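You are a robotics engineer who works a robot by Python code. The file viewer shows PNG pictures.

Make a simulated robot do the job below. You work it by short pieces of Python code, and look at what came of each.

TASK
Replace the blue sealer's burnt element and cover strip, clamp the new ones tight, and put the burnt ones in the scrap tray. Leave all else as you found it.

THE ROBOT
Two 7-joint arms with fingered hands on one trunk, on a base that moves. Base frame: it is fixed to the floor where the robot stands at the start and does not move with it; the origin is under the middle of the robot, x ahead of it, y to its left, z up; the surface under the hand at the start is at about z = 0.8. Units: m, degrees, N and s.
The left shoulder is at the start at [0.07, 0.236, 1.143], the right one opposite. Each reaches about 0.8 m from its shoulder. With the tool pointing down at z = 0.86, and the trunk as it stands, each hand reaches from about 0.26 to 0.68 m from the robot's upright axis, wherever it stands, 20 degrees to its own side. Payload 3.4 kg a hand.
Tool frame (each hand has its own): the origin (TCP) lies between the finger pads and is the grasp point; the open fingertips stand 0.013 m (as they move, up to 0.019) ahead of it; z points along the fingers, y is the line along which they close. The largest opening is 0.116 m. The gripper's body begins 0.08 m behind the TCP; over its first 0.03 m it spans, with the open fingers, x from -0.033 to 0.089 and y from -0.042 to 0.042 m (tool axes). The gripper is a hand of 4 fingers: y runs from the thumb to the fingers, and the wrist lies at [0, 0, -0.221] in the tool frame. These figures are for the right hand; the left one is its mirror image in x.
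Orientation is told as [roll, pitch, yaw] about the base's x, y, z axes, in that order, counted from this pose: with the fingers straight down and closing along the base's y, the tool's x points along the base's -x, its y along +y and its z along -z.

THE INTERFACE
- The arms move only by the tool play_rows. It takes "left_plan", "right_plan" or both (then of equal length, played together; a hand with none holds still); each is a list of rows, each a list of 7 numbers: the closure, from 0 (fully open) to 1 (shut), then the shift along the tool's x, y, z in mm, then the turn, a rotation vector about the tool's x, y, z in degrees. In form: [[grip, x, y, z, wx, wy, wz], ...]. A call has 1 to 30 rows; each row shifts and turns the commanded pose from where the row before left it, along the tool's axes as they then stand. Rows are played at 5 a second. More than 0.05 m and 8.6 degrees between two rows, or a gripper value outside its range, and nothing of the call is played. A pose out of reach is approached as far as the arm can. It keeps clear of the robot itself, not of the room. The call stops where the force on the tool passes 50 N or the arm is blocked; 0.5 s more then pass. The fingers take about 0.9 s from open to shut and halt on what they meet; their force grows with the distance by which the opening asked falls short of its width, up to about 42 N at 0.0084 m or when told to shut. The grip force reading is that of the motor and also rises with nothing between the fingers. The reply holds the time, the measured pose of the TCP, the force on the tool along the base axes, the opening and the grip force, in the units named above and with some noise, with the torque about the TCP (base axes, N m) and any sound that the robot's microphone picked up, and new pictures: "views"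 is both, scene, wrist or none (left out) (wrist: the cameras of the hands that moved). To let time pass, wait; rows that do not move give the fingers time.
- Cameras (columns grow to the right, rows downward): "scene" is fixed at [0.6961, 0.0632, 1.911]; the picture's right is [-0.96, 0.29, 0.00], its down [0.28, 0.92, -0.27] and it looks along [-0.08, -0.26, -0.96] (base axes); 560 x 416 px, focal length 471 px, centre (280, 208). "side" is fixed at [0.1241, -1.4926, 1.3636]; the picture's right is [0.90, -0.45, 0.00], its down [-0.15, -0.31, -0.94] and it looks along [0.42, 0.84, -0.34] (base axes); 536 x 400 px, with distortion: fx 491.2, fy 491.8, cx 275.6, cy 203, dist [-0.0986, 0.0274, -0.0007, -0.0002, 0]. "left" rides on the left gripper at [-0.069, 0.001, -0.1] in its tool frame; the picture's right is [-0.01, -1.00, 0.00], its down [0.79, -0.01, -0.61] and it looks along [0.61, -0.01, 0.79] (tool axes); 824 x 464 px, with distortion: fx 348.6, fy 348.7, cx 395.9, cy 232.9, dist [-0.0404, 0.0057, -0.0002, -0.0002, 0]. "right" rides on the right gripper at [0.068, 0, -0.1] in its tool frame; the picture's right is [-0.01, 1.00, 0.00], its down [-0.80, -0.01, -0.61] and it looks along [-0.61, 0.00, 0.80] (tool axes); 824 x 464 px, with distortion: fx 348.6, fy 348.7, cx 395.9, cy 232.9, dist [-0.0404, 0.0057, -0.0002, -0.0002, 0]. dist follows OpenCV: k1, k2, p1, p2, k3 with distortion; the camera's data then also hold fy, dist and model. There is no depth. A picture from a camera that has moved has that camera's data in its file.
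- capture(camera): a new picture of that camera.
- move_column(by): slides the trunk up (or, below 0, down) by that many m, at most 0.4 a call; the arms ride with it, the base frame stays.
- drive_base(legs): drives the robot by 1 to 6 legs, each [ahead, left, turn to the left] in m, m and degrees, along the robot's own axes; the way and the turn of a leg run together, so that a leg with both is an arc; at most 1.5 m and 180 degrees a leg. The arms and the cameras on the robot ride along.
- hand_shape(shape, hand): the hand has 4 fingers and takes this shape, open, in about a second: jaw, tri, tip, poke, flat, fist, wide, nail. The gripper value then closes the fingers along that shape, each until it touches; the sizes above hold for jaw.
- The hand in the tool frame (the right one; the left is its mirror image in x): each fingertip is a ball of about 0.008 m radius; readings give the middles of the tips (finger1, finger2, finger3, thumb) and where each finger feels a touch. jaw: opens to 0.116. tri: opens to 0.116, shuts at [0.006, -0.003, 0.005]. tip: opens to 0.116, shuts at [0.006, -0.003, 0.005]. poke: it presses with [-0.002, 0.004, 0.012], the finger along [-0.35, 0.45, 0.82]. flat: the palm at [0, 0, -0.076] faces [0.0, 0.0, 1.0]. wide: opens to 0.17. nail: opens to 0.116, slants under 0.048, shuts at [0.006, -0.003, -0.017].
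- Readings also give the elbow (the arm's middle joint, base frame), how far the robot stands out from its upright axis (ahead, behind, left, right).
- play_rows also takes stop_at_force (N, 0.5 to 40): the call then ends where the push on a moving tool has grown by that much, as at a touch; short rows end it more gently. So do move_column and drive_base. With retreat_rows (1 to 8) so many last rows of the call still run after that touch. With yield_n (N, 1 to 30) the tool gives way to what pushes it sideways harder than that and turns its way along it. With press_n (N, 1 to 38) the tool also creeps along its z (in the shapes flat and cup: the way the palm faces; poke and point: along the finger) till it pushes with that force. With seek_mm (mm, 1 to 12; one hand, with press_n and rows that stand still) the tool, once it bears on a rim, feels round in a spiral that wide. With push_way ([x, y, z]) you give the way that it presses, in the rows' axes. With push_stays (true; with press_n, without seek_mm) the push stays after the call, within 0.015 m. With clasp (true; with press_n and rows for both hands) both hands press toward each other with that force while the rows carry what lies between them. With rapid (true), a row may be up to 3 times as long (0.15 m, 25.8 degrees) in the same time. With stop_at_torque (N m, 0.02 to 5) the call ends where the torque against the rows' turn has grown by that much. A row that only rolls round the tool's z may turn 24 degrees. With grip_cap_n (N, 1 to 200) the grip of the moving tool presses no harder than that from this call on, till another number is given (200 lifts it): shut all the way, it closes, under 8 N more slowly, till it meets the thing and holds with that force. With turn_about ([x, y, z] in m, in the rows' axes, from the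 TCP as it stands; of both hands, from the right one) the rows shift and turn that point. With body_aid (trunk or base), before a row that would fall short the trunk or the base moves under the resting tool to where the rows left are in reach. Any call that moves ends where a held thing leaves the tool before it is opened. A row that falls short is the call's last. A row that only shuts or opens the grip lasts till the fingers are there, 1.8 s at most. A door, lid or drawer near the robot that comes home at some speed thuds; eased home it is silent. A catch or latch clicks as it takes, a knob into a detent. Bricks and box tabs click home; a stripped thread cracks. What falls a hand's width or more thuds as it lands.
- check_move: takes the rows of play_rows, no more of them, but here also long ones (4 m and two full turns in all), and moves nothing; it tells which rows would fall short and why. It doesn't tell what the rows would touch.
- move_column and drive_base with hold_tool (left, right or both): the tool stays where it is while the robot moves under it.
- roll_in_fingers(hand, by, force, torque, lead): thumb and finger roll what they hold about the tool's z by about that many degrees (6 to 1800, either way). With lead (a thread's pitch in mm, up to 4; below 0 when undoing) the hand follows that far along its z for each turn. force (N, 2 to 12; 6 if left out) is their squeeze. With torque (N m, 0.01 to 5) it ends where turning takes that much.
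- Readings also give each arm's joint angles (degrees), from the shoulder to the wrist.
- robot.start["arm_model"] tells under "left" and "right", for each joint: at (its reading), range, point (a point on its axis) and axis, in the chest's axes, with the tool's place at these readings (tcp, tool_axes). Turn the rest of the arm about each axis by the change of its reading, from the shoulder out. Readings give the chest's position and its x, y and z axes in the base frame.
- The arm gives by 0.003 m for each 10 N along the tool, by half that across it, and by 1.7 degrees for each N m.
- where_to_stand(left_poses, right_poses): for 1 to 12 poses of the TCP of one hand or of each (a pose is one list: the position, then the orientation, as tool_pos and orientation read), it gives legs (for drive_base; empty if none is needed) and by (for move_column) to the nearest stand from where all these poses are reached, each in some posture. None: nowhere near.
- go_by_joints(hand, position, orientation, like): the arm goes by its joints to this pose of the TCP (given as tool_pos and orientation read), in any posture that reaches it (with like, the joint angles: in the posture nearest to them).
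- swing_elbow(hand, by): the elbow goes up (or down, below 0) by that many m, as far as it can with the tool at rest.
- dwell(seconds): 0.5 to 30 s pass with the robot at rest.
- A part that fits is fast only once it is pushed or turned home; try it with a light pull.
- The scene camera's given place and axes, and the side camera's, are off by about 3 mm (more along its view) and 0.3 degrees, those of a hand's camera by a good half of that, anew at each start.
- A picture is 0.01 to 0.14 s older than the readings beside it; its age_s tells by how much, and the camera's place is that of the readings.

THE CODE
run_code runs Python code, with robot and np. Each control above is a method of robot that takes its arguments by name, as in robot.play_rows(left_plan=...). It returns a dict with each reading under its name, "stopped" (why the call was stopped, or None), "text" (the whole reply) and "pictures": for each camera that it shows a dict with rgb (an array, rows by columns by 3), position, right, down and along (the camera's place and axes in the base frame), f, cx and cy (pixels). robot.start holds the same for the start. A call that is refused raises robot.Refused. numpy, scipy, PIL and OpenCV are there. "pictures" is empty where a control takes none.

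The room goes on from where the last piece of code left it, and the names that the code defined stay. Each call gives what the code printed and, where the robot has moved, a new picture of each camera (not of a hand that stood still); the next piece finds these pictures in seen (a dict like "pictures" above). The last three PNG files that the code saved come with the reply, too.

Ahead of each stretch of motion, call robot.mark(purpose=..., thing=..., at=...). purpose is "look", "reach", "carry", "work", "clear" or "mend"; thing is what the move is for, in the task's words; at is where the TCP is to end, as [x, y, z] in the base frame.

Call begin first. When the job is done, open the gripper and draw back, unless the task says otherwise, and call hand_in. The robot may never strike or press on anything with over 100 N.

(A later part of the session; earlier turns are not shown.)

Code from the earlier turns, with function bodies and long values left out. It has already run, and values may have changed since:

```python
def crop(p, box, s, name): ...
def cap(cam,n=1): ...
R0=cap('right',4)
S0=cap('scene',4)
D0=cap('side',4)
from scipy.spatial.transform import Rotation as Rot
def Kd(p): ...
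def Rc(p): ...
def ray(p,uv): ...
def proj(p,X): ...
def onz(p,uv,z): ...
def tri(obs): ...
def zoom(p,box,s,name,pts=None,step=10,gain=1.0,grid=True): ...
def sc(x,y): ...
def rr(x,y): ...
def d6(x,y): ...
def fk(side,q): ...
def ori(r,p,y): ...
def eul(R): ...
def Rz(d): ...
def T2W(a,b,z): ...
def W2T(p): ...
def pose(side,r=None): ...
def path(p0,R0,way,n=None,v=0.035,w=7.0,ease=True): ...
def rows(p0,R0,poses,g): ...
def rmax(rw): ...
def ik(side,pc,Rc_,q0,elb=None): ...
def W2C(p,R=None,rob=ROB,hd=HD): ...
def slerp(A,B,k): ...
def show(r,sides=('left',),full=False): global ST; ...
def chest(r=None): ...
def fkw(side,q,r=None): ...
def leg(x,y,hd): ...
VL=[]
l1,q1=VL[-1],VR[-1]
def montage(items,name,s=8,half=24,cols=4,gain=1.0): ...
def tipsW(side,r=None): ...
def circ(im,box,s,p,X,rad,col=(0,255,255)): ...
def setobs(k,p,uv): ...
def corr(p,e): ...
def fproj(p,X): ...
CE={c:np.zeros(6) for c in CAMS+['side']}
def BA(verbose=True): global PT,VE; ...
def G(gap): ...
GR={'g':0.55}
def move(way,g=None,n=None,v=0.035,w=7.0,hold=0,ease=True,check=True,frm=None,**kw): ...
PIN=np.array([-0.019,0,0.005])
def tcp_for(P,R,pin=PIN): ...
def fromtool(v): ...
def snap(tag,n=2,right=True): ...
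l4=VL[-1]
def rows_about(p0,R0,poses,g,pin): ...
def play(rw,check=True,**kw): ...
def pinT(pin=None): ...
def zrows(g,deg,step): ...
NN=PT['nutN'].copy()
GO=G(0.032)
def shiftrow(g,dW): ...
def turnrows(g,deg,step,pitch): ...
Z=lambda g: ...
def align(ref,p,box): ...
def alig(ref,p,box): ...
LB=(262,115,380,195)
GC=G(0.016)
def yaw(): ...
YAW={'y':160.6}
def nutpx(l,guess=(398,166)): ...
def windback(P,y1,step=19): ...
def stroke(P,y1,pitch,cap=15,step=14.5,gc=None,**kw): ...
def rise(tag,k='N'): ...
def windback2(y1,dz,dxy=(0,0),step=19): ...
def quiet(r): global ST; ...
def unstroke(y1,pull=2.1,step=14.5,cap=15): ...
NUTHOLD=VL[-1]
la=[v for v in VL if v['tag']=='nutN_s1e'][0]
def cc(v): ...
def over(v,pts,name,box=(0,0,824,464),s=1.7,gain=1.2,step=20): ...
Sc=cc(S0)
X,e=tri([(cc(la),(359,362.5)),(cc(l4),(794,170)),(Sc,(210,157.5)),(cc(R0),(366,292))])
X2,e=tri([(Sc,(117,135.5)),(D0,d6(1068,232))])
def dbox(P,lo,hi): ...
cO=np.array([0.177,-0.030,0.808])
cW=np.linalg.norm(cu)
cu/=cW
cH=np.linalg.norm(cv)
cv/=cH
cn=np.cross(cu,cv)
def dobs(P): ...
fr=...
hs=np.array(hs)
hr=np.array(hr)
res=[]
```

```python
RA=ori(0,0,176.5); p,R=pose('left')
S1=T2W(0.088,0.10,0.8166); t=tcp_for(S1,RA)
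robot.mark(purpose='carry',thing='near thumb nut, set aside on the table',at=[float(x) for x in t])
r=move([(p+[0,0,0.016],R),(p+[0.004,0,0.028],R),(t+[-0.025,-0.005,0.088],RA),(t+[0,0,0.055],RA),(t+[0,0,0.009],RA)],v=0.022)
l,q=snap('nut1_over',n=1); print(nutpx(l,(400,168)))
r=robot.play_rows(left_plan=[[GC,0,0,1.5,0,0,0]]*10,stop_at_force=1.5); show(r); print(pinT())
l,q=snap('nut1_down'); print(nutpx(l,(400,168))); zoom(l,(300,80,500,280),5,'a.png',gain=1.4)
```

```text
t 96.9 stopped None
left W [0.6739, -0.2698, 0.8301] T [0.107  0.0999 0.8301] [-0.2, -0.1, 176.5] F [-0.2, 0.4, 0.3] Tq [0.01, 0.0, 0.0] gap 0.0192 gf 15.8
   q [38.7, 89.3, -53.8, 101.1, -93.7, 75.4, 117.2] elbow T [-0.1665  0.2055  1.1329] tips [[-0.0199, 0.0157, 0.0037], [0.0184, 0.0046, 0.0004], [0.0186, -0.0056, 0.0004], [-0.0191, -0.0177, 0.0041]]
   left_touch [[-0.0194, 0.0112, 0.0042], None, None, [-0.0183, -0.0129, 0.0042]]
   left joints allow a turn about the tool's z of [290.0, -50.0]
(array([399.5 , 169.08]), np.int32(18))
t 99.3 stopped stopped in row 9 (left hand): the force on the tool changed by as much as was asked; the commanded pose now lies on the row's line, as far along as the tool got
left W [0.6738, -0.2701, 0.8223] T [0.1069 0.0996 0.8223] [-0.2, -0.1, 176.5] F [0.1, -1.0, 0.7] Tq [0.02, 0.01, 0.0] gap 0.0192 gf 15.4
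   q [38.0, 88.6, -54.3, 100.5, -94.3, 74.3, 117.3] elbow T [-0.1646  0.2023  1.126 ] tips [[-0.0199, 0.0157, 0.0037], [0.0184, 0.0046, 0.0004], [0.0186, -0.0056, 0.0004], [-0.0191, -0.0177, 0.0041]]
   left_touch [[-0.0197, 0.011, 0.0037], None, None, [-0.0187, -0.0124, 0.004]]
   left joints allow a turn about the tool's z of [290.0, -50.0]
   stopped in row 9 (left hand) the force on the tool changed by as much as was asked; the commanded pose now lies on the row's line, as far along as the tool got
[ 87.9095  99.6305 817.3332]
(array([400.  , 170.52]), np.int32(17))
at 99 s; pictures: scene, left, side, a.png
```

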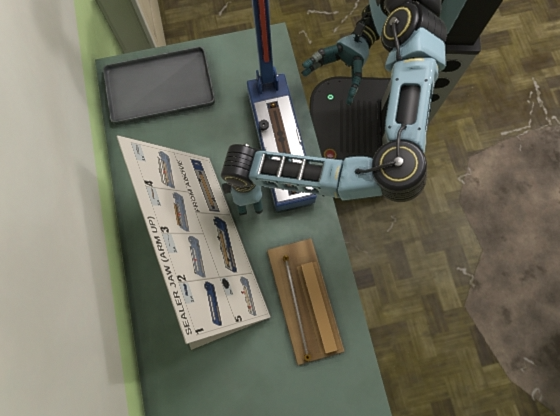

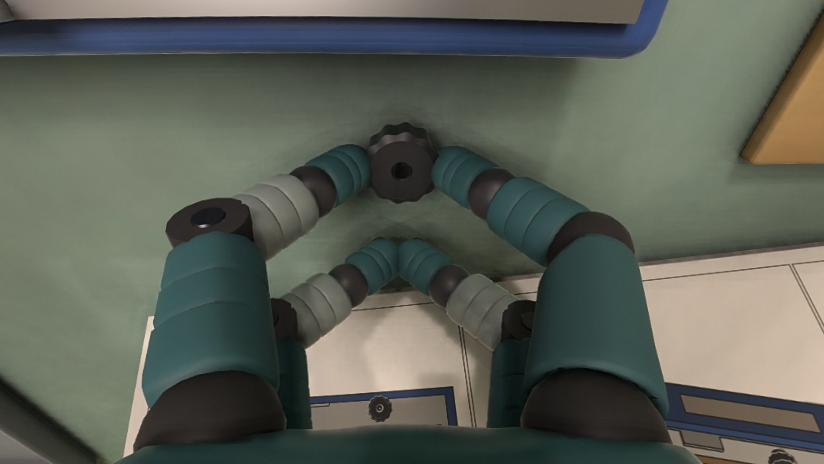

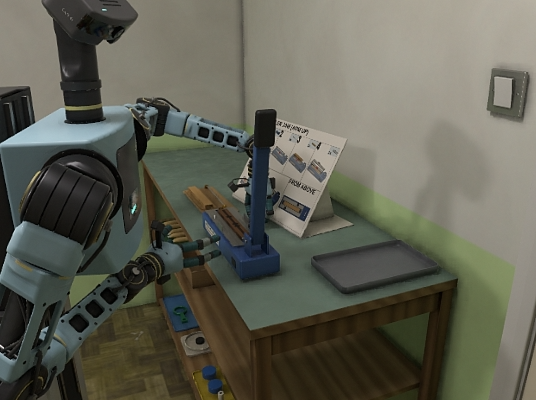

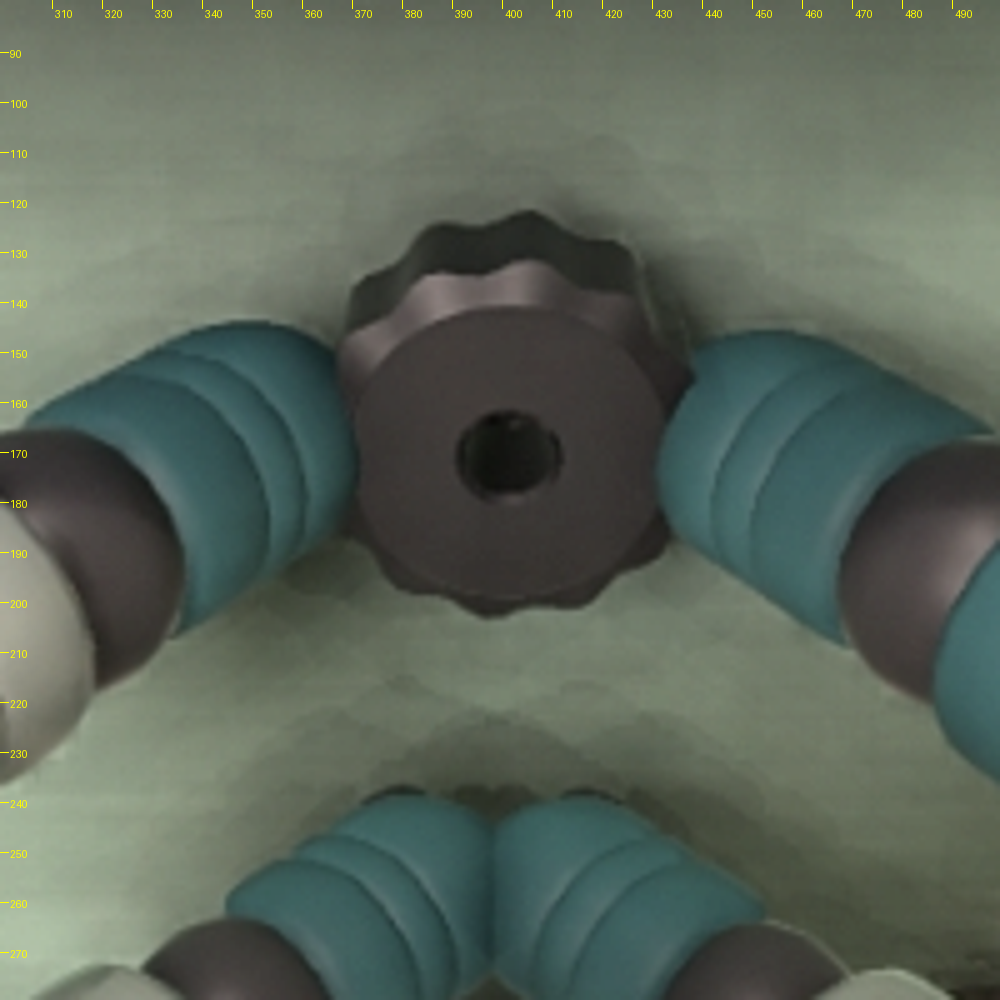

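```python
EST={'p':None,'R':None}
def setest(p,R): EST['p']=np.array(p,float); EST['R']=R.copy()
def est(): return EST['p'].copy(),EST['R'].copy()
def advance(rw,pin=None):
    p,R=est(); pin=np.zeros(3) if pin is None else np.array(pin); c=p+R@pin
    for x in rw: c=c+R@np.array(x[1:4])/1000; R=R@Rot.from_rotvec(np.radians(x[4:7])).as_matrix()
    setest(c-R@pin,R)
def blend(k=0.45,kr=0.3):
    p,R=est(); pm,Rm=pose('left'); print('   meas-est mm',(Rz(3.5)@(pm-p)*1000).round(1),'deg',np.degrees(Rot.from_matrix(Rm@R.T).as_rotvec()).round(2)); setest(p+k*(pm-p),slerp(R,Rm,kr))
def run(rw,free=True,check=True,verbose=False,**kw):
    rw=[[float(y) for y in x] for x in rw]
    if check:
        t=robot.check_move(left_plan=rw,**{k:kw[k] for k in('turn_about',) if k in kw})['text']
        if not t.startswith('every'): print(t); raise RuntimeError('not in reach')
    r=robot.play_rows(left_plan=rw,**kw); GR['g']=rw[-1][0]
    show(r) if verbose else quiet(r)
    if r['stopped'] or 'press_n' in kw or 'yield_n' in kw:
        p,R=est(); pm,Rm=pose('left'); advance(rw,kw.get('turn_about')); p2,R2=est()
        if np.linalg.norm((p2-p)[:2])<1e-4+0.02*abs(p2[2]-p[2]) and Rot.from_matrix(R.T@R2).magnitude()<1e-3 and 'seek_mm' not in kw and 'yield_n' not in kw: setest(np.r_[p[:2],pm[2]],R)
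        else: setest(pm,Rm)
    else:
        advance(rw,kw.get('turn_about'))
        if free: blend()
    return r
def mv(way,g=None,n=None,v=0.035,w=7.0,hold=0,pre=(),ease=True,**kw):
    p,R=est(); ps=path(p,R,way,n=n,v=v,w=w,ease=ease); g0=pre[-1][0] if len(pre) else GR['g']
    if g is None: g=g0
    gs=list(np.linspace(g0,g,len(ps)+1)[1:]) if np.isscalar(g) else list(np.interp(np.linspace(0,1,len(ps)+1)[1:],g[0],g[1]))
    rw=list(pre)+rows(p,R,ps,gs)+[Z(gs[-1])]*hold
    return run(rw,**kw)
p,R=pose('left'); setest(np.r_[(p[:2]+t[:2])/2,p[2]],RA); NUT1=(p+R@PIN)
NF=PT['nutF'].copy(); Pf=np.r_[NF[:2],0.8800]; p,R=est()
robot.mark(purpose='clear',thing='near thumb nut, let go',at=[float(x) for x in p+[0,0,0.04]])
mv([(p+[0,0,0.04],R)],pre=[Z(GO)],v=0.02,n=3)
l,q=snap('nut1_left',n=1); NUT1VIEW=l
tf=tcp_for(Pf,ori(0,0,-100))
robot.mark(purpose='reach',thing='far thumb nut of the clamp',at=[float(x) for x in tf])
way=[(T2W(0.095,0.085,0.905),ori(0,0,160)),(T2W(0.065,0.03,0.92),ori(0,0,70)),(T2W(0.045,-0.02,0.915),ori(0,0,-20)),(tf+[0,0,0.016],ori(0,0,-100))]
mv(way,w=16,rapid=True,hold=1); YAW['y']=-100
l,q=snap('nutF_pre'); w=cc(l); print(fproj(w,NF),nutpx(l,fproj(w,NF)[0]))
montage([(NUT1VIEW,(400,130),'nut1'),(l,fproj(w,NF)[0],'far')],'a.png',s=5,half=60,cols=2,gain=1.4)
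```

```text
t 101.2 None pin [ 87.7  99.7 855.4] [-0.2, 0.0, 176.5] F [0.6, -0.4, -0.1] Tq [-0.02, -0.03, -0.02] gf 0.0 q4 102.7 []
   meas-est mm [-0.2 -0.1 -1.9] deg [ 0.2  -0.01  0.  ]
t 105.9 None pin [ 31.3 -58.3 895.8] [0.0, 0.0, -100.0] F [-0.7, 0.1, -0.7] Tq [-0.01, 0.01, 0.01] gf 0.0 q4 129.2 []
   meas-est mm [ 0.5 -1.8 -0.2] deg [-0.  0.  0.]
[[400.6151 151.1273]] (array([400. , 149.4]), np.int32(15))
at 106 s; pictures: scene, left, side, a.png
```

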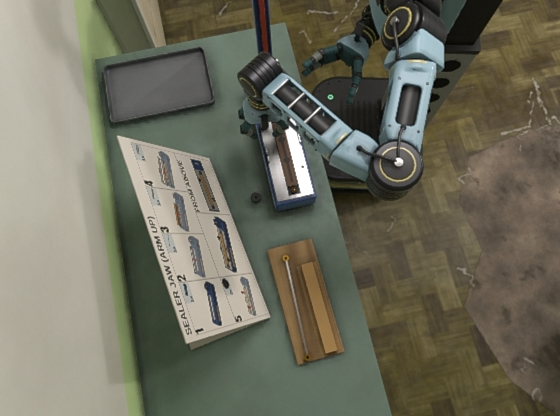

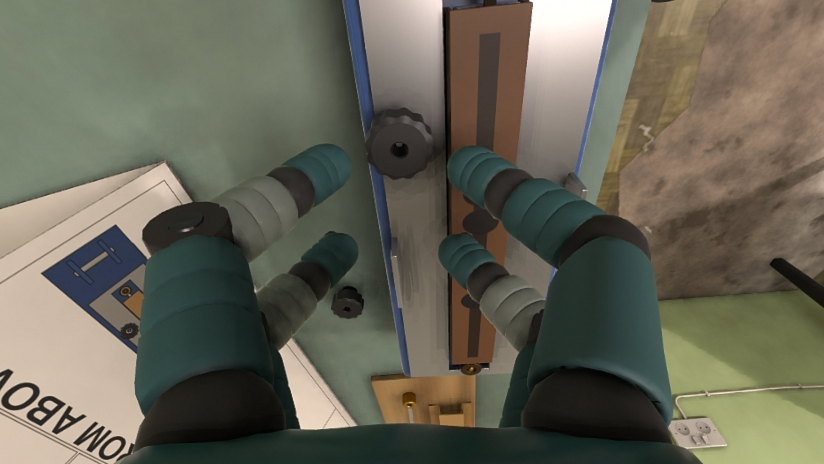

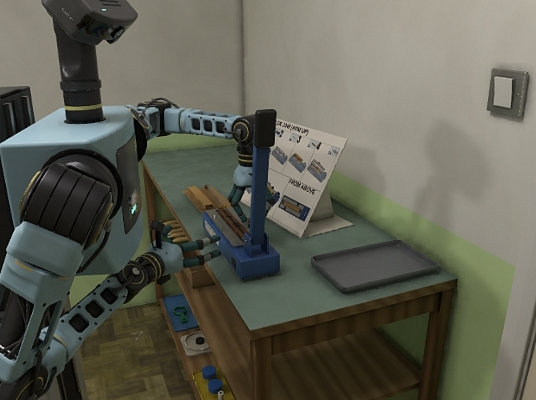

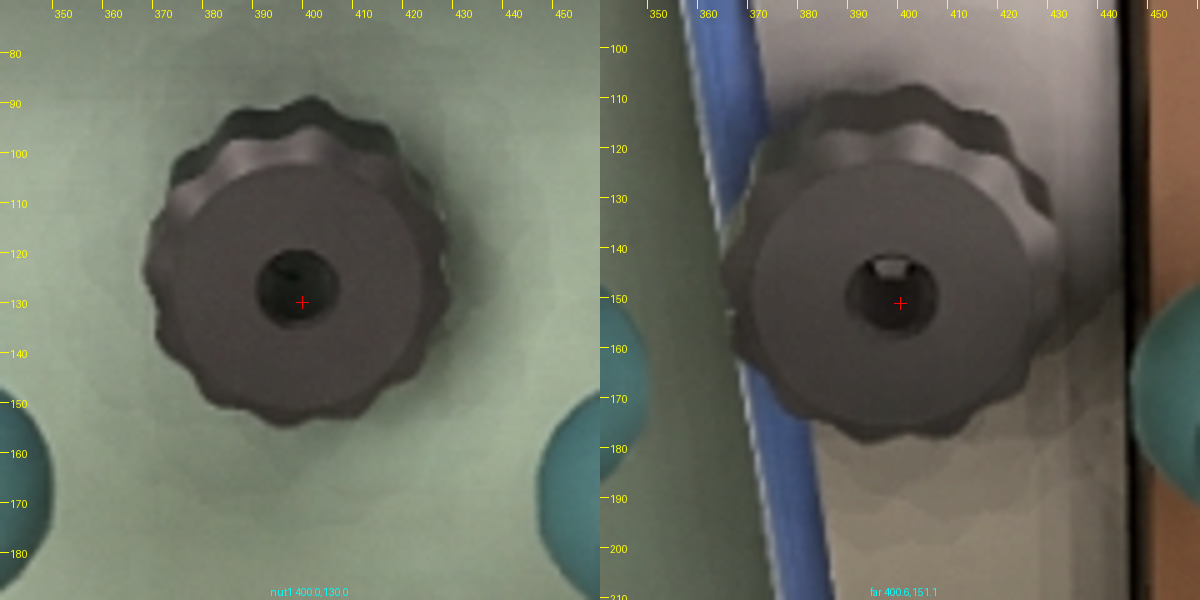

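```python
def ona(p,uv,a):
    o,v=ray(p,uv); o=W2T(o); v=Rz(3.5)@v; return o+v*(a-o[0])/v[0]
print('arm front',[ona(cc(q1),uv,-0.019) for uv in [(626,113),(692,0)]],'back',[ona(cc(q1),uv,-0.019) for uv in [(666,123),(752,0)]],'bracket',ona(cc(q1),(589,110),-0.027))
print('handle',ona(D0,(254,144),-0.025),ona(D0,(256,111),-0.025))
def intool(v,uv,z):
    """tool-frame place of the point seen at uv, at world height z"""
    p,R=v['pose']; return R.T@(onz(cc(v),uv,z)-p)
x=intool(l,(398.9,149.4),NF[2]); print(x); p,R=est(); pv=NF-R@x; print('vision-est',Rz(3.5)@(pv-p)*1000)
setest(np.r_[0.3*p[:2]+0.7*pv[:2],p[2]],R)
```

```text
arm front [array([-0.019 , -0.1651,  0.9041]), array([-0.019 , -0.1728,  0.9511])] back [array([-0.019 , -0.1825,  0.9037]), array([-0.019 , -0.1912,  0.9524])] bracket [-0.027  -0.1501  0.904 ]
handle [-0.025  -0.2325  1.1332] [-0.025  -0.2465  1.2027]
[-0.0179 -0.0001  0.0194]
vision-est [-0.276  -0.2612 -0.11  ]
at 106 s; pictures: none, as the robot has not moved
```

```python
R=ori(0,0,-100); mv([(tcp_for(np.r_[NF[:2],0.8797],R),R)],v=0.008,n=2)
l,q=snap('f0a'); print(nutpx(l,(399,168)))
robot.mark(purpose='work',thing='far thumb nut of the clamp, unscrew',at=[float(x) for x in tcp_for(np.r_[NF[:2],0.886],ori(0,0,190))])
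def unstroke(y1,pull=2.1,step=14.5,cap=15,first=False):
    tr=[list(x) for x in ((turnrows(GC,16,8,1.0)+turnrows(GC,y1-YAW['y']-16,step,1.0)) if first else turnrows(GC,y1-YAW['y'],step,1.0))]
    for k in (-1,-2,-3): tr[k][3]-=pull/3
    r=run([Z(GC)]+tr+[Z(GC)]*(2 if pull else 0),free=False,check=first,turn_about=list(PIN),rapid=True,grip_cap_n=cap); YAW['y']=y1; return r
def windback3(y1,P,step=19):
    p,R=est(); rw=[Z(GO)]+[list(x) for x in zrows(GO,y1-YAW['y'],step)]
    rw[1][1:4]=R.T@(np.array(P)-(p+R@PIN))*1000
    r=run(rw,free=False,check=False,turn_about=list(PIN),rapid=True); YAW['y']=y1; blend(0.25,0.2); return r
r=unstroke(190,pull=0,first=True)
l2_,q2_=snap('f0b'); print(nutpx(l2_,(399,168)))
FB=(395,100,570,190)
def risef(q): return alig(q1,q,LB)[0]
montage([(q1,(477,106),'start'),(risef(q),(477,106),'before'),(risef(q2_),(477,106),'after')],'b.png',s=10,half=22,cols=3,gain=2.0)
montage([(l,(398,166),'before'),(l2_,(398,166),'after')],'a.png',s=6,half=55,cols=2,gain=1.5)
```

```text
t 107.1 None pin [ 31.4 -55.3 879.5] [0.0, -0.1, -99.7] F [-1.0, 0.1, 0.1] Tq [-0.02, 0.05, 0.01] gf 0.0 q4 128.9 []
   meas-est mm [ 0.5  1.2 -0.2] deg [-0.1   0.02  0.3 ]
(array([399.5 , 166.96]), np.int32(16))
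t 112.7 None pin [ 30.4 -56.2 879.2] [0.2, -0.1, -170.2] F [1.6, 0.9, 1.7] Tq [0.0, 0.02, -0.06] gf 11.1 q4 125.1 []
(array([398.5 , 166.96]), np.int32(16))
at 113 s; pictures: scene, left, side, b.png, a.png
```

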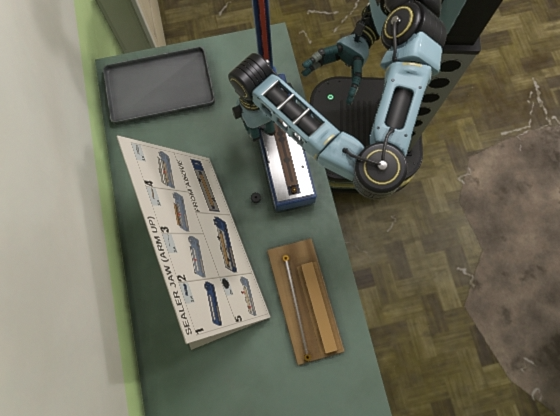

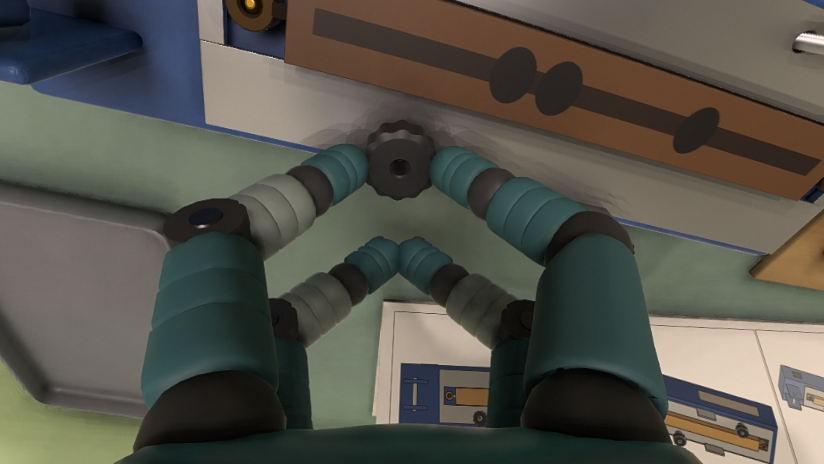

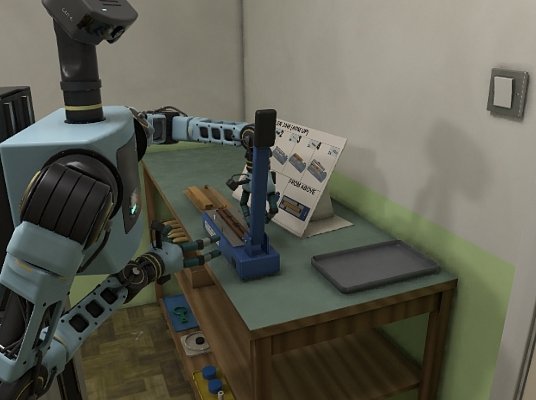

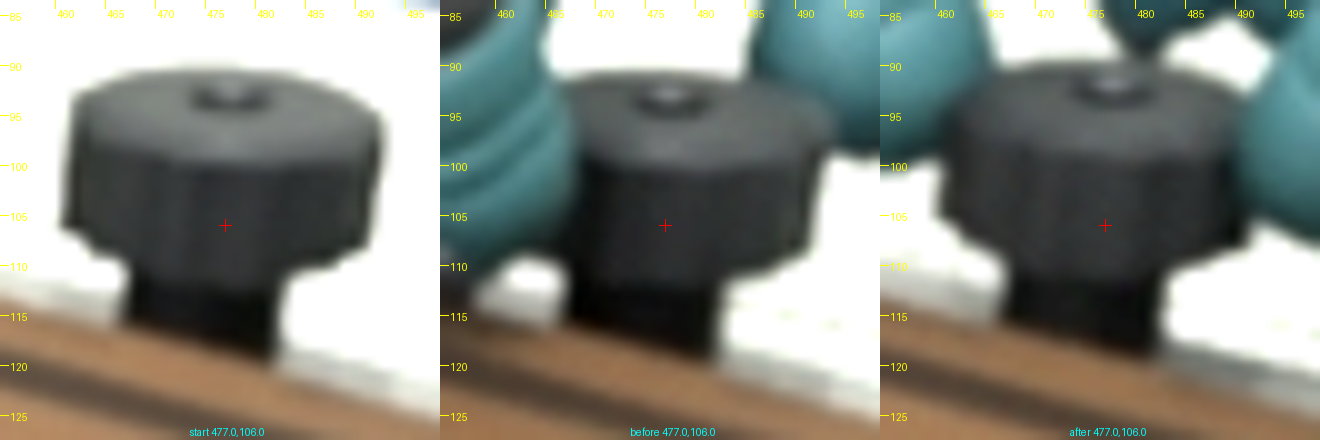

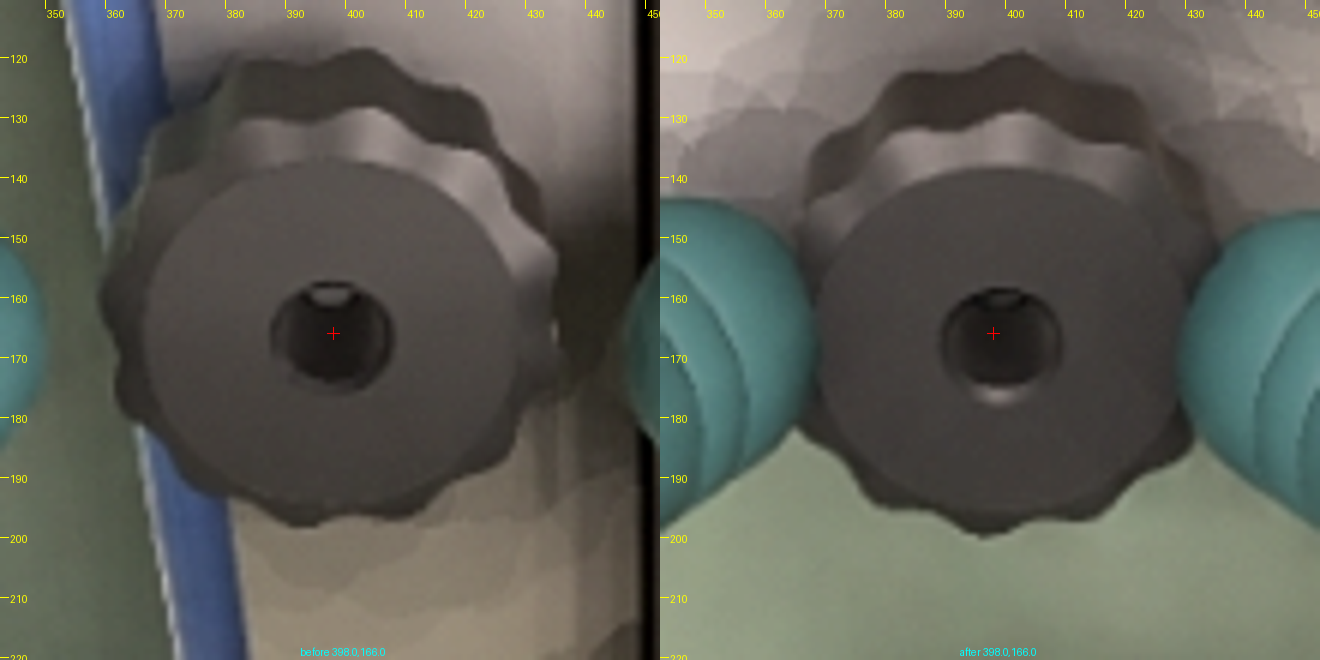

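```python
its=[]
for i in range(1,7):
    windback3(-100,np.r_[NF[:2],0.8799+0.0004*i]); l,q=snap(f'f{i}a',n=1); print('  px',nutpx(l,(399,169)))
    pull=2.1 if i>=3 else 0
    r=unstroke(190,pull=pull); l,q=snap(f'f{i}b'); print('  px',nutpx(l,(399,168))); its.append((risef(q),(477,106),str(i)))
    if r['stopped'] or (pull and r['left_mean force'][2]>-1.0): break
montage(its,'b.png',s=8,half=22,cols=3,gain=2.0)
```

```text
t 117.4 None pin [ 30.9 -56.8 881.2] [0.1, -0.2, -99.8] F [0.6, -0.1, 0.9] Tq [0.01, 0.01, 0.0] gf 0.0 q4 129.0 []
   meas-est mm [ 0.1 -0.3  0.8] deg [-0.18 -0.07  0.11]
  px (array([399.5 , 166.96]), np.int32(16))
t 123.1 None pin [ 31.2 -56.6 879.6] [-0.1, -0.2, -169.7] F [0.7, 1.2, 1.4] Tq [-0.01, 0.04, -0.09] gf 14.7 q4 124.9 []
  px (array([398.5 , 168.84]), np.int32(14))
t 127.7 None pin [ 30.4 -58.3 877.8] [-0.1, 0.0, -100.1] F [-1.4, 0.4, 1.1] Tq [0.0, 0.02, -0.02] gf 0.0 q4 129.0 []
   meas-est mm [-0.3 -1.8 -2.9] deg [ 0.08  0.11 -0.21]
  px (array([397.5 , 171.96]), np.int32(16))
t 132.6 None pin [ 30.3 -56.  879.1] [0.2, -0.1, -169.9] F [1.0, 1.9, 0.8] Tq [0.0, 0.01, -0.08] gf 9.3 q4 125.1 []
  px (array([399.  , 172.16]), np.int32(11))
t 137.2 None pin [ 31.3 -56.7 878.7] [0.0, 0.0, -99.9] F [-0.6, -1.3, 0.6] Tq [0.01, 0.01, -0.02] gf 0.1 q4 129.1 []
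   meas-est mm [ 0.4 -0.2 -2.4] deg [ 0.05 -0.01  0.03]
  px (array([399.5 , 170.96]), np.int32(16))
t 142.8 None pin [ 32.  -58.3 879.9] [-0.1, 0.0, -169.8] F [-1.83, 1.01, -1.83] Tq [0.06, -0.06, -0.04] gf 11.9 q4 125.0 []
  px (array([399.  , 169.28]), np.int32(13))
t 147.6 None pin [ 32.6 -56.6 880.2] [0.2, 0.0, -99.8] F [0.1, -0.8, 0.4] Tq [-0.01, -0.02, -0.01] gf 0.0 q4 128.8 []
   meas-est mm [ 1.7 -0.2 -1.3] deg [ 0.01 -0.21  0.12]
  px (array([403.  , 169.52]), np.int32(17))
t 153.4 None pin [ 32.2 -56.2 880.6] [0.3, 0.2, -169.6] F [1.48, -1.58, -3.17] Tq [0.04, -0.07, -0.01] gf 11.6 q4 125.3 []
  px (array([397. , 168.4]), np.int32(15))
t 158.0 None pin [ 30.  -54.1 879.6] [-0.1, -0.3, -99.5] F [-0.1, 0.2, 0.1] Tq [-0.01, 0.0, 0.0] gf 0.2 q4 129.0 []
   meas-est mm [-0.9  2.4 -2.4] deg [-0.24  0.18  0.4 ]
  px (array([395.  , 172.28]), np.int32(13))
t 164.4 None pin [ 30.  -57.  881.6] [0.2, -0.1, -169.8] F [0.49, -0.12, -0.2] Tq [0.0, -0.05, 0.01] gf 15.3 q4 125.5 []
  px (array([398.5, 169.2]), np.int32(20))
at 164 s; pictures: scene, side, b.png
```

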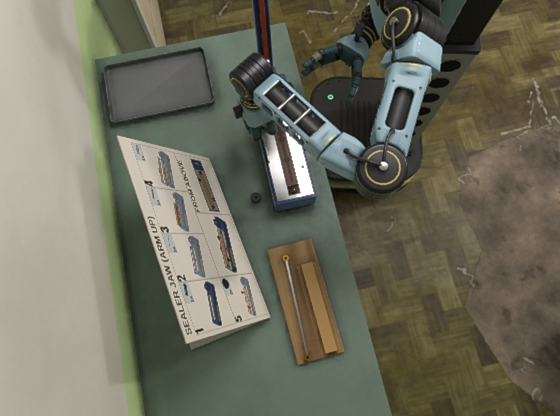

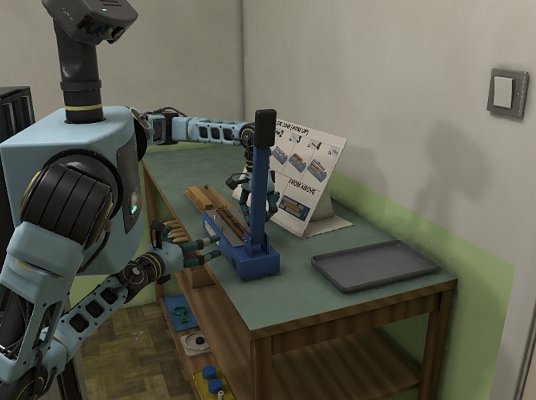

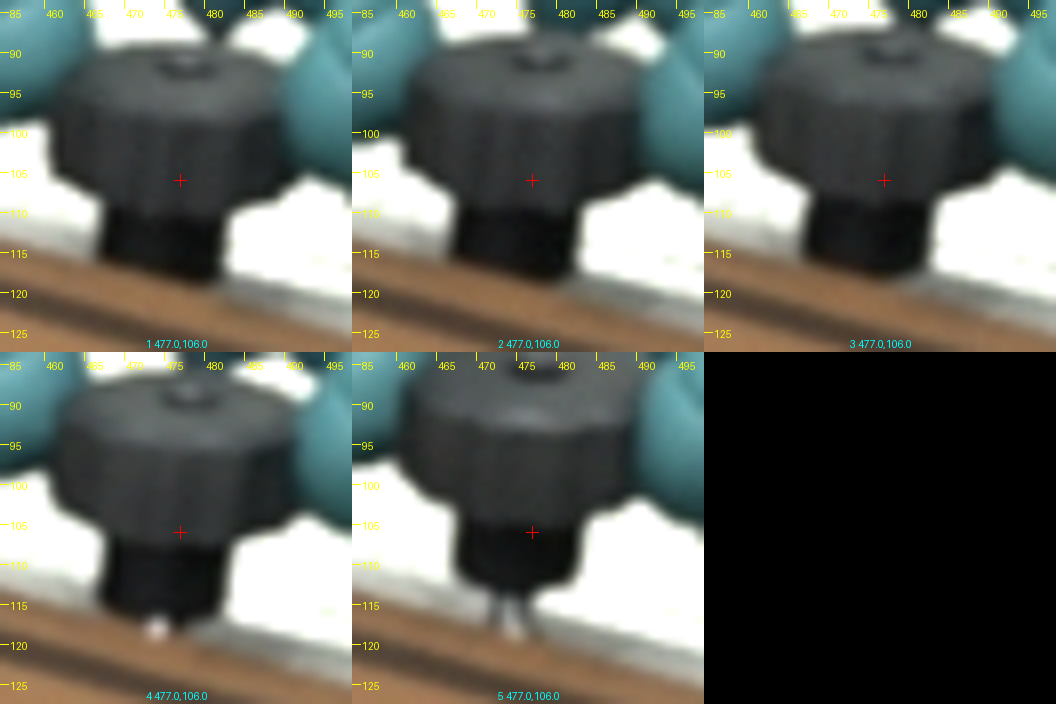

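```python
blend(0.5); p,R=est()
S2=T2W(0.088,0.025,0.8168); t=tcp_for(S2,RA)
robot.mark(purpose='carry',thing='far thumb nut, set aside on the table',at=[float(x) for x in t])
mv([(p+[0,0,0.016],R),(p+[0.004,0,0.028],R),(t+[-0.012,-0.015,0.085],RA),(t+[0,0,0.055],RA),(t+[0,0,0.006],RA)],v=0.022)
r=run([[GC,0,0,1.5,0,0,0]]*8,stop_at_force=1.5)
l,q=snap('nut2_down'); print(nutpx(l,(400,168))); p,R=est(); NUT2=p+R@PIN; zoom(l,(300,80,500,280),4,'a.png',gain=1.4)
```

```text
meas-est mm [-0.6 -1.  -2.6] deg [-0.13  0.06  0.02]
t 166.8 None pin [ 88.   25.  821.4] [-0.1, 0.0, 177.0] F [-0.4, 1.0, -0.3] Tq [0.0, 0.05, 0.01] gf 16.1 q4 106.7 []
   meas-est mm [-0.   0.2 -1.4] deg [ 0.1  -0.01  0.5 ]
t 168.7 stopped in row 7 (left hand): the force on the tool changed by as much as was asked; the commanded pose now lies on the row's line, as far along as the tool got pin [ 87.9  25.7 814.5] [0.0, 0.0, 177.0] F [0.4, 0.2, 0.0] Tq [0.01, 0.01, -0.03] gf 14.9 q4 106.4 []
(array([398.  , 169.76]), np.int32(21))
at 169 s; pictures: scene, left, side, a.png
```

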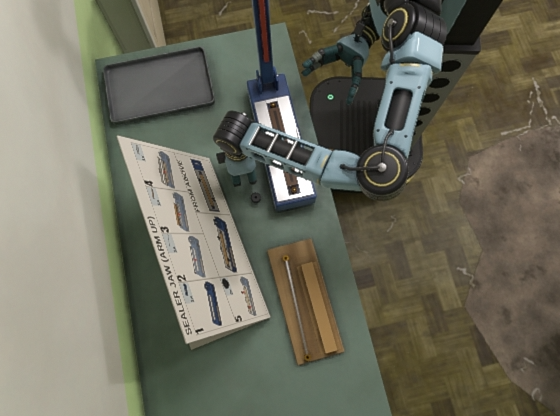

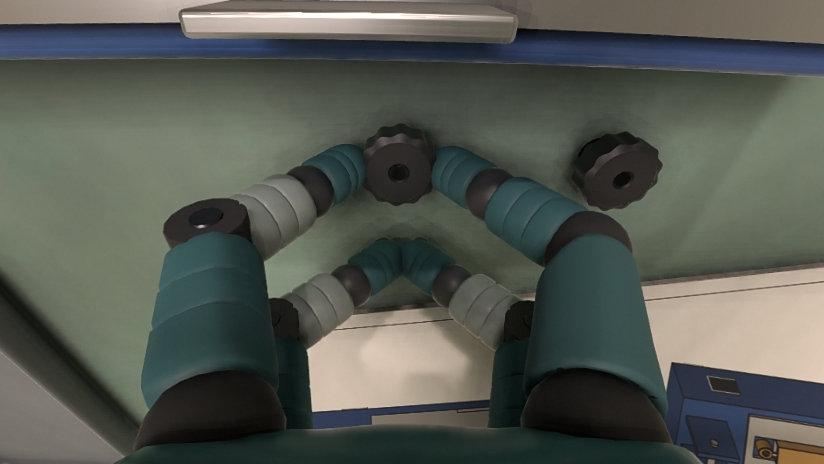

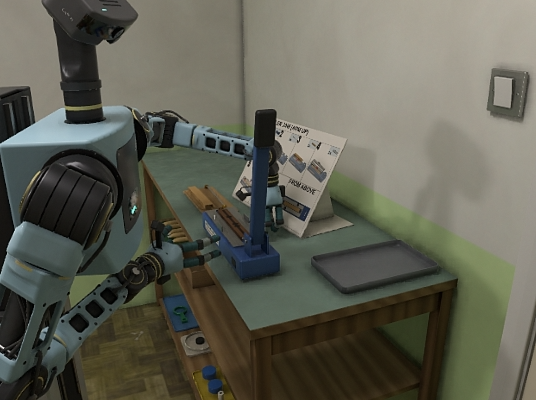

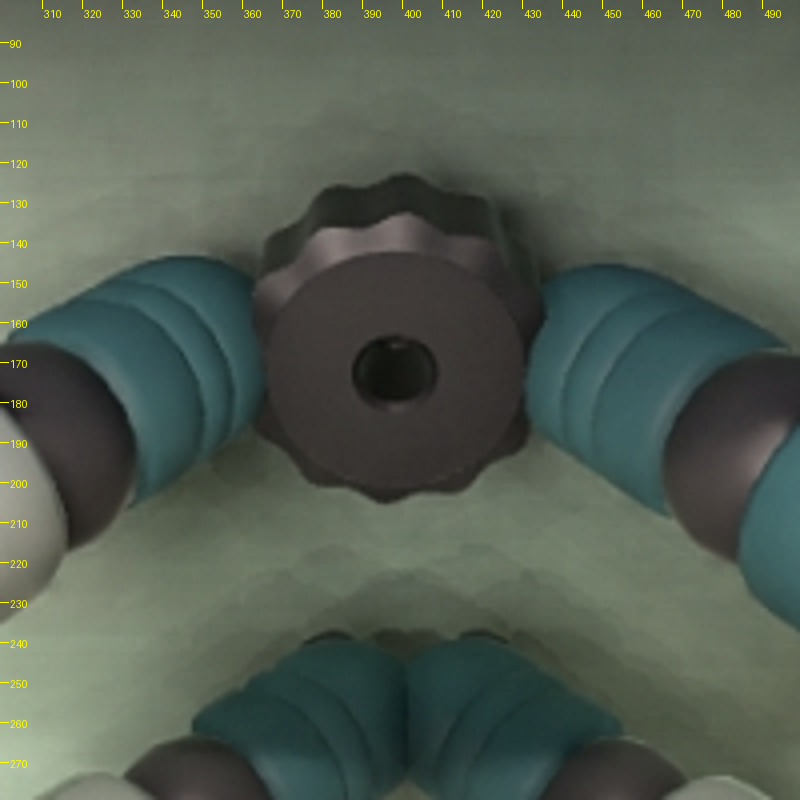

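```python
p,R=est()
robot.mark(purpose='clear',thing='far thumb nut, let go',at=[float(x) for x in p+[0,0,0.04]])
mv([(p+[0,0,0.04],R)],pre=[Z(GO)],v=0.02,n=3)
l,q=snap('nut2_left',n=1); NUT2VIEW=l
CTR=(PT['nutN']+PT['nutF']+PT['postL']+PT['postR'])/4; print(W2T(CTR))
RF=ori(0,0,94.5); PF=np.r_[CTR[:2],0.8715]; tF=tcp_for(PF,RF)
robot.mark(purpose='reach',thing='clamp frame, by its tabs',at=[float(x) for x in tF])
mv([(T2W(0.085,0.018,0.905),ori(0,0,160)),(T2W(0.04,0.0,0.92),ori(0,0,125)),(tF+[0,0,0.03],RF)],g=([0,0.2,1],[GO,GO,G(0.099)]),w=7.3,hold=1)
l,q=snap('fr_pre'); w=cc(l)
over(l,[PT[k] for k in('postR','tabN_L','tabN_R','tabF_L','tabF_R','blob1','blob2','blob3','frNR','frFR')]+[NF-[0,0,0.02],NN-[0,0,0.02]],'a.png',box=(100,0,700,400),s=2.2)
zoom(q,(260,20,660,220),3.5,'b.png',step=20)
```

```text
t 170.7 None pin [ 87.   25.8 852.9] [-0.1, 0.1, 177.0] F [0.1, 0.3, 0.2] Tq [0.02, -0.02, 0.0] gf 0.1 q4 108.7 []
   meas-est mm [-1.   0.8 -1.6] deg [ 0.06 -0.1   0.35]
[-0.0029  0.0034  0.8747]
t 173.7 None pin [ -3.5   4.3 902.9] [-0.3, -0.1, 94.3] F [-0.6, -0.7, 0.1] Tq [0.05, 0.03, 0.01] gf 0.0 q4 136.7 []
   meas-est mm [-0.7  0.9  1.4] deg [ 0.12 -0.29 -0.2 ]
at 174 s; pictures: scene, left, side, a.png, b.png
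```

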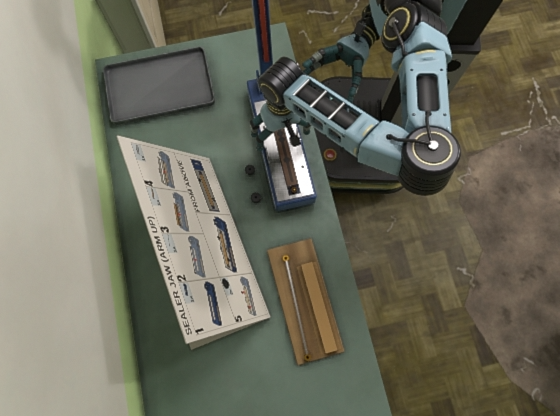

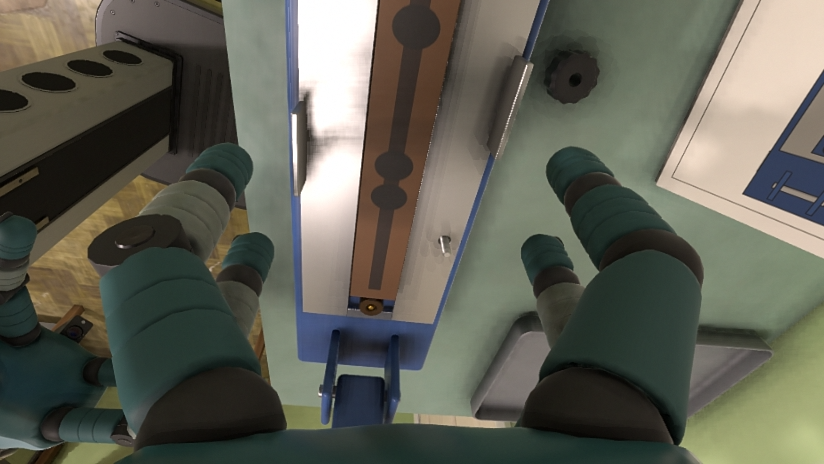

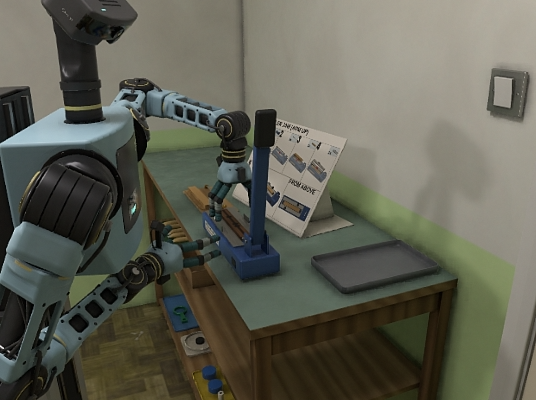

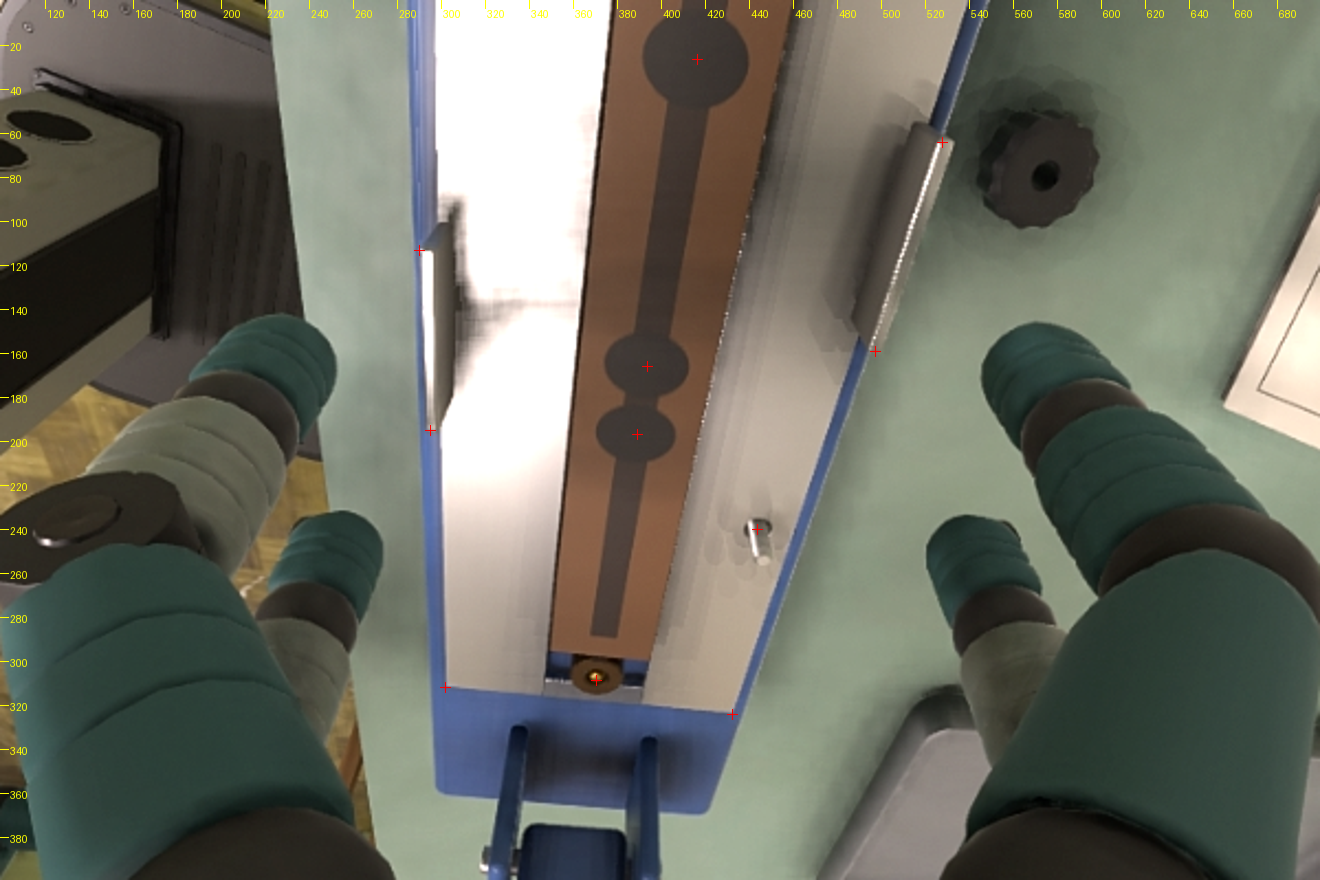

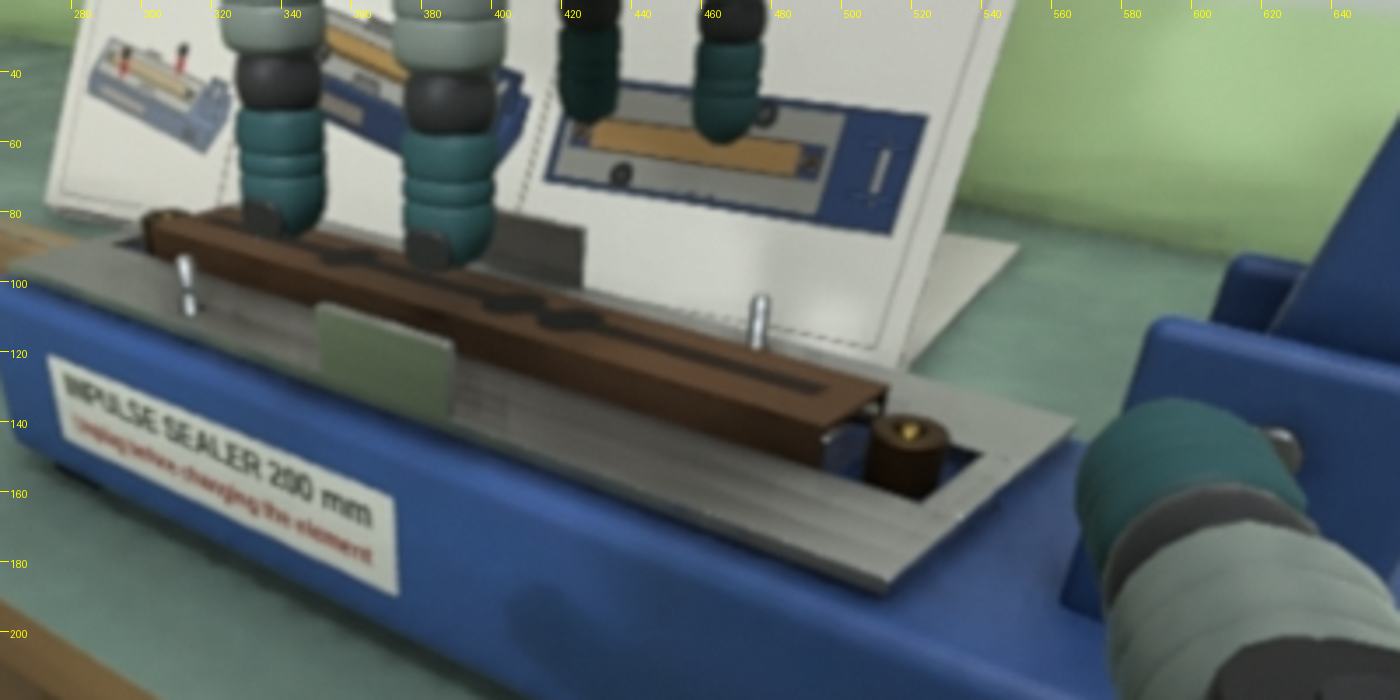

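```python
setobs('blob2',l,(393.5,165.5)) if False else None
GF=G(0.078)
mv([(tF,RF)],v=0.012,n=3)
l0_,q0_=snap('fr_at',n=1)
r=run([Z(GF)]*3,free=False,grip_cap_n=16,verbose=True)
l,q=snap('fr_grip',n=3); FRREF=l
zoom(l,(150,20,650,400),2.6,'a.png',step=20); zoom(q,(260,20,660,220),3.5,'b.png',step=20)
```

```text
t 174.8 None pin [ -3.2   5.6 869.6] [0.1, -0.1, 94.4] F [0.6, 0.0, -0.6] Tq [-0.02, 0.01, 0.02] gf 0.2 q4 135.8 []
   meas-est mm [-0.4  2.2 -1.9] deg [ 0.09  0.11 -0.1 ]
t 176.4 stopped None
left W [0.5598, -0.3764, 0.8742] T [-0.0004 -0.0134  0.8742] [0.1, -0.1, 94.4] F [1.9, -0.5, -0.3] Tq [0.02, 0.05, -0.05] gap 0.0689 gf 3.5
   q [32.3, 98.5, -44.5, 135.8, -93.6, 76.7, 63.7] elbow T [-0.1893  0.2105  1.1682] tips [[-0.0191, 0.0486, 0.0054], [0.019, 0.0294, 0.0036], [0.0184, -0.0304, 0.005], [-0.0186, -0.049, 0.0037]]
   left_mean force [0.24, 0.18, 0.09]
   left_touch [[-0.0183, 0.043, 0.0052], None, None, [-0.019, -0.0439, 0.0041]]
   right_mean force [0.22, 0.0, 0.18]
   left joints allow a turn about the tool's z of [230.0, -100.0]
at 176 s; pictures: scene, left, side, a.png, b.png
```

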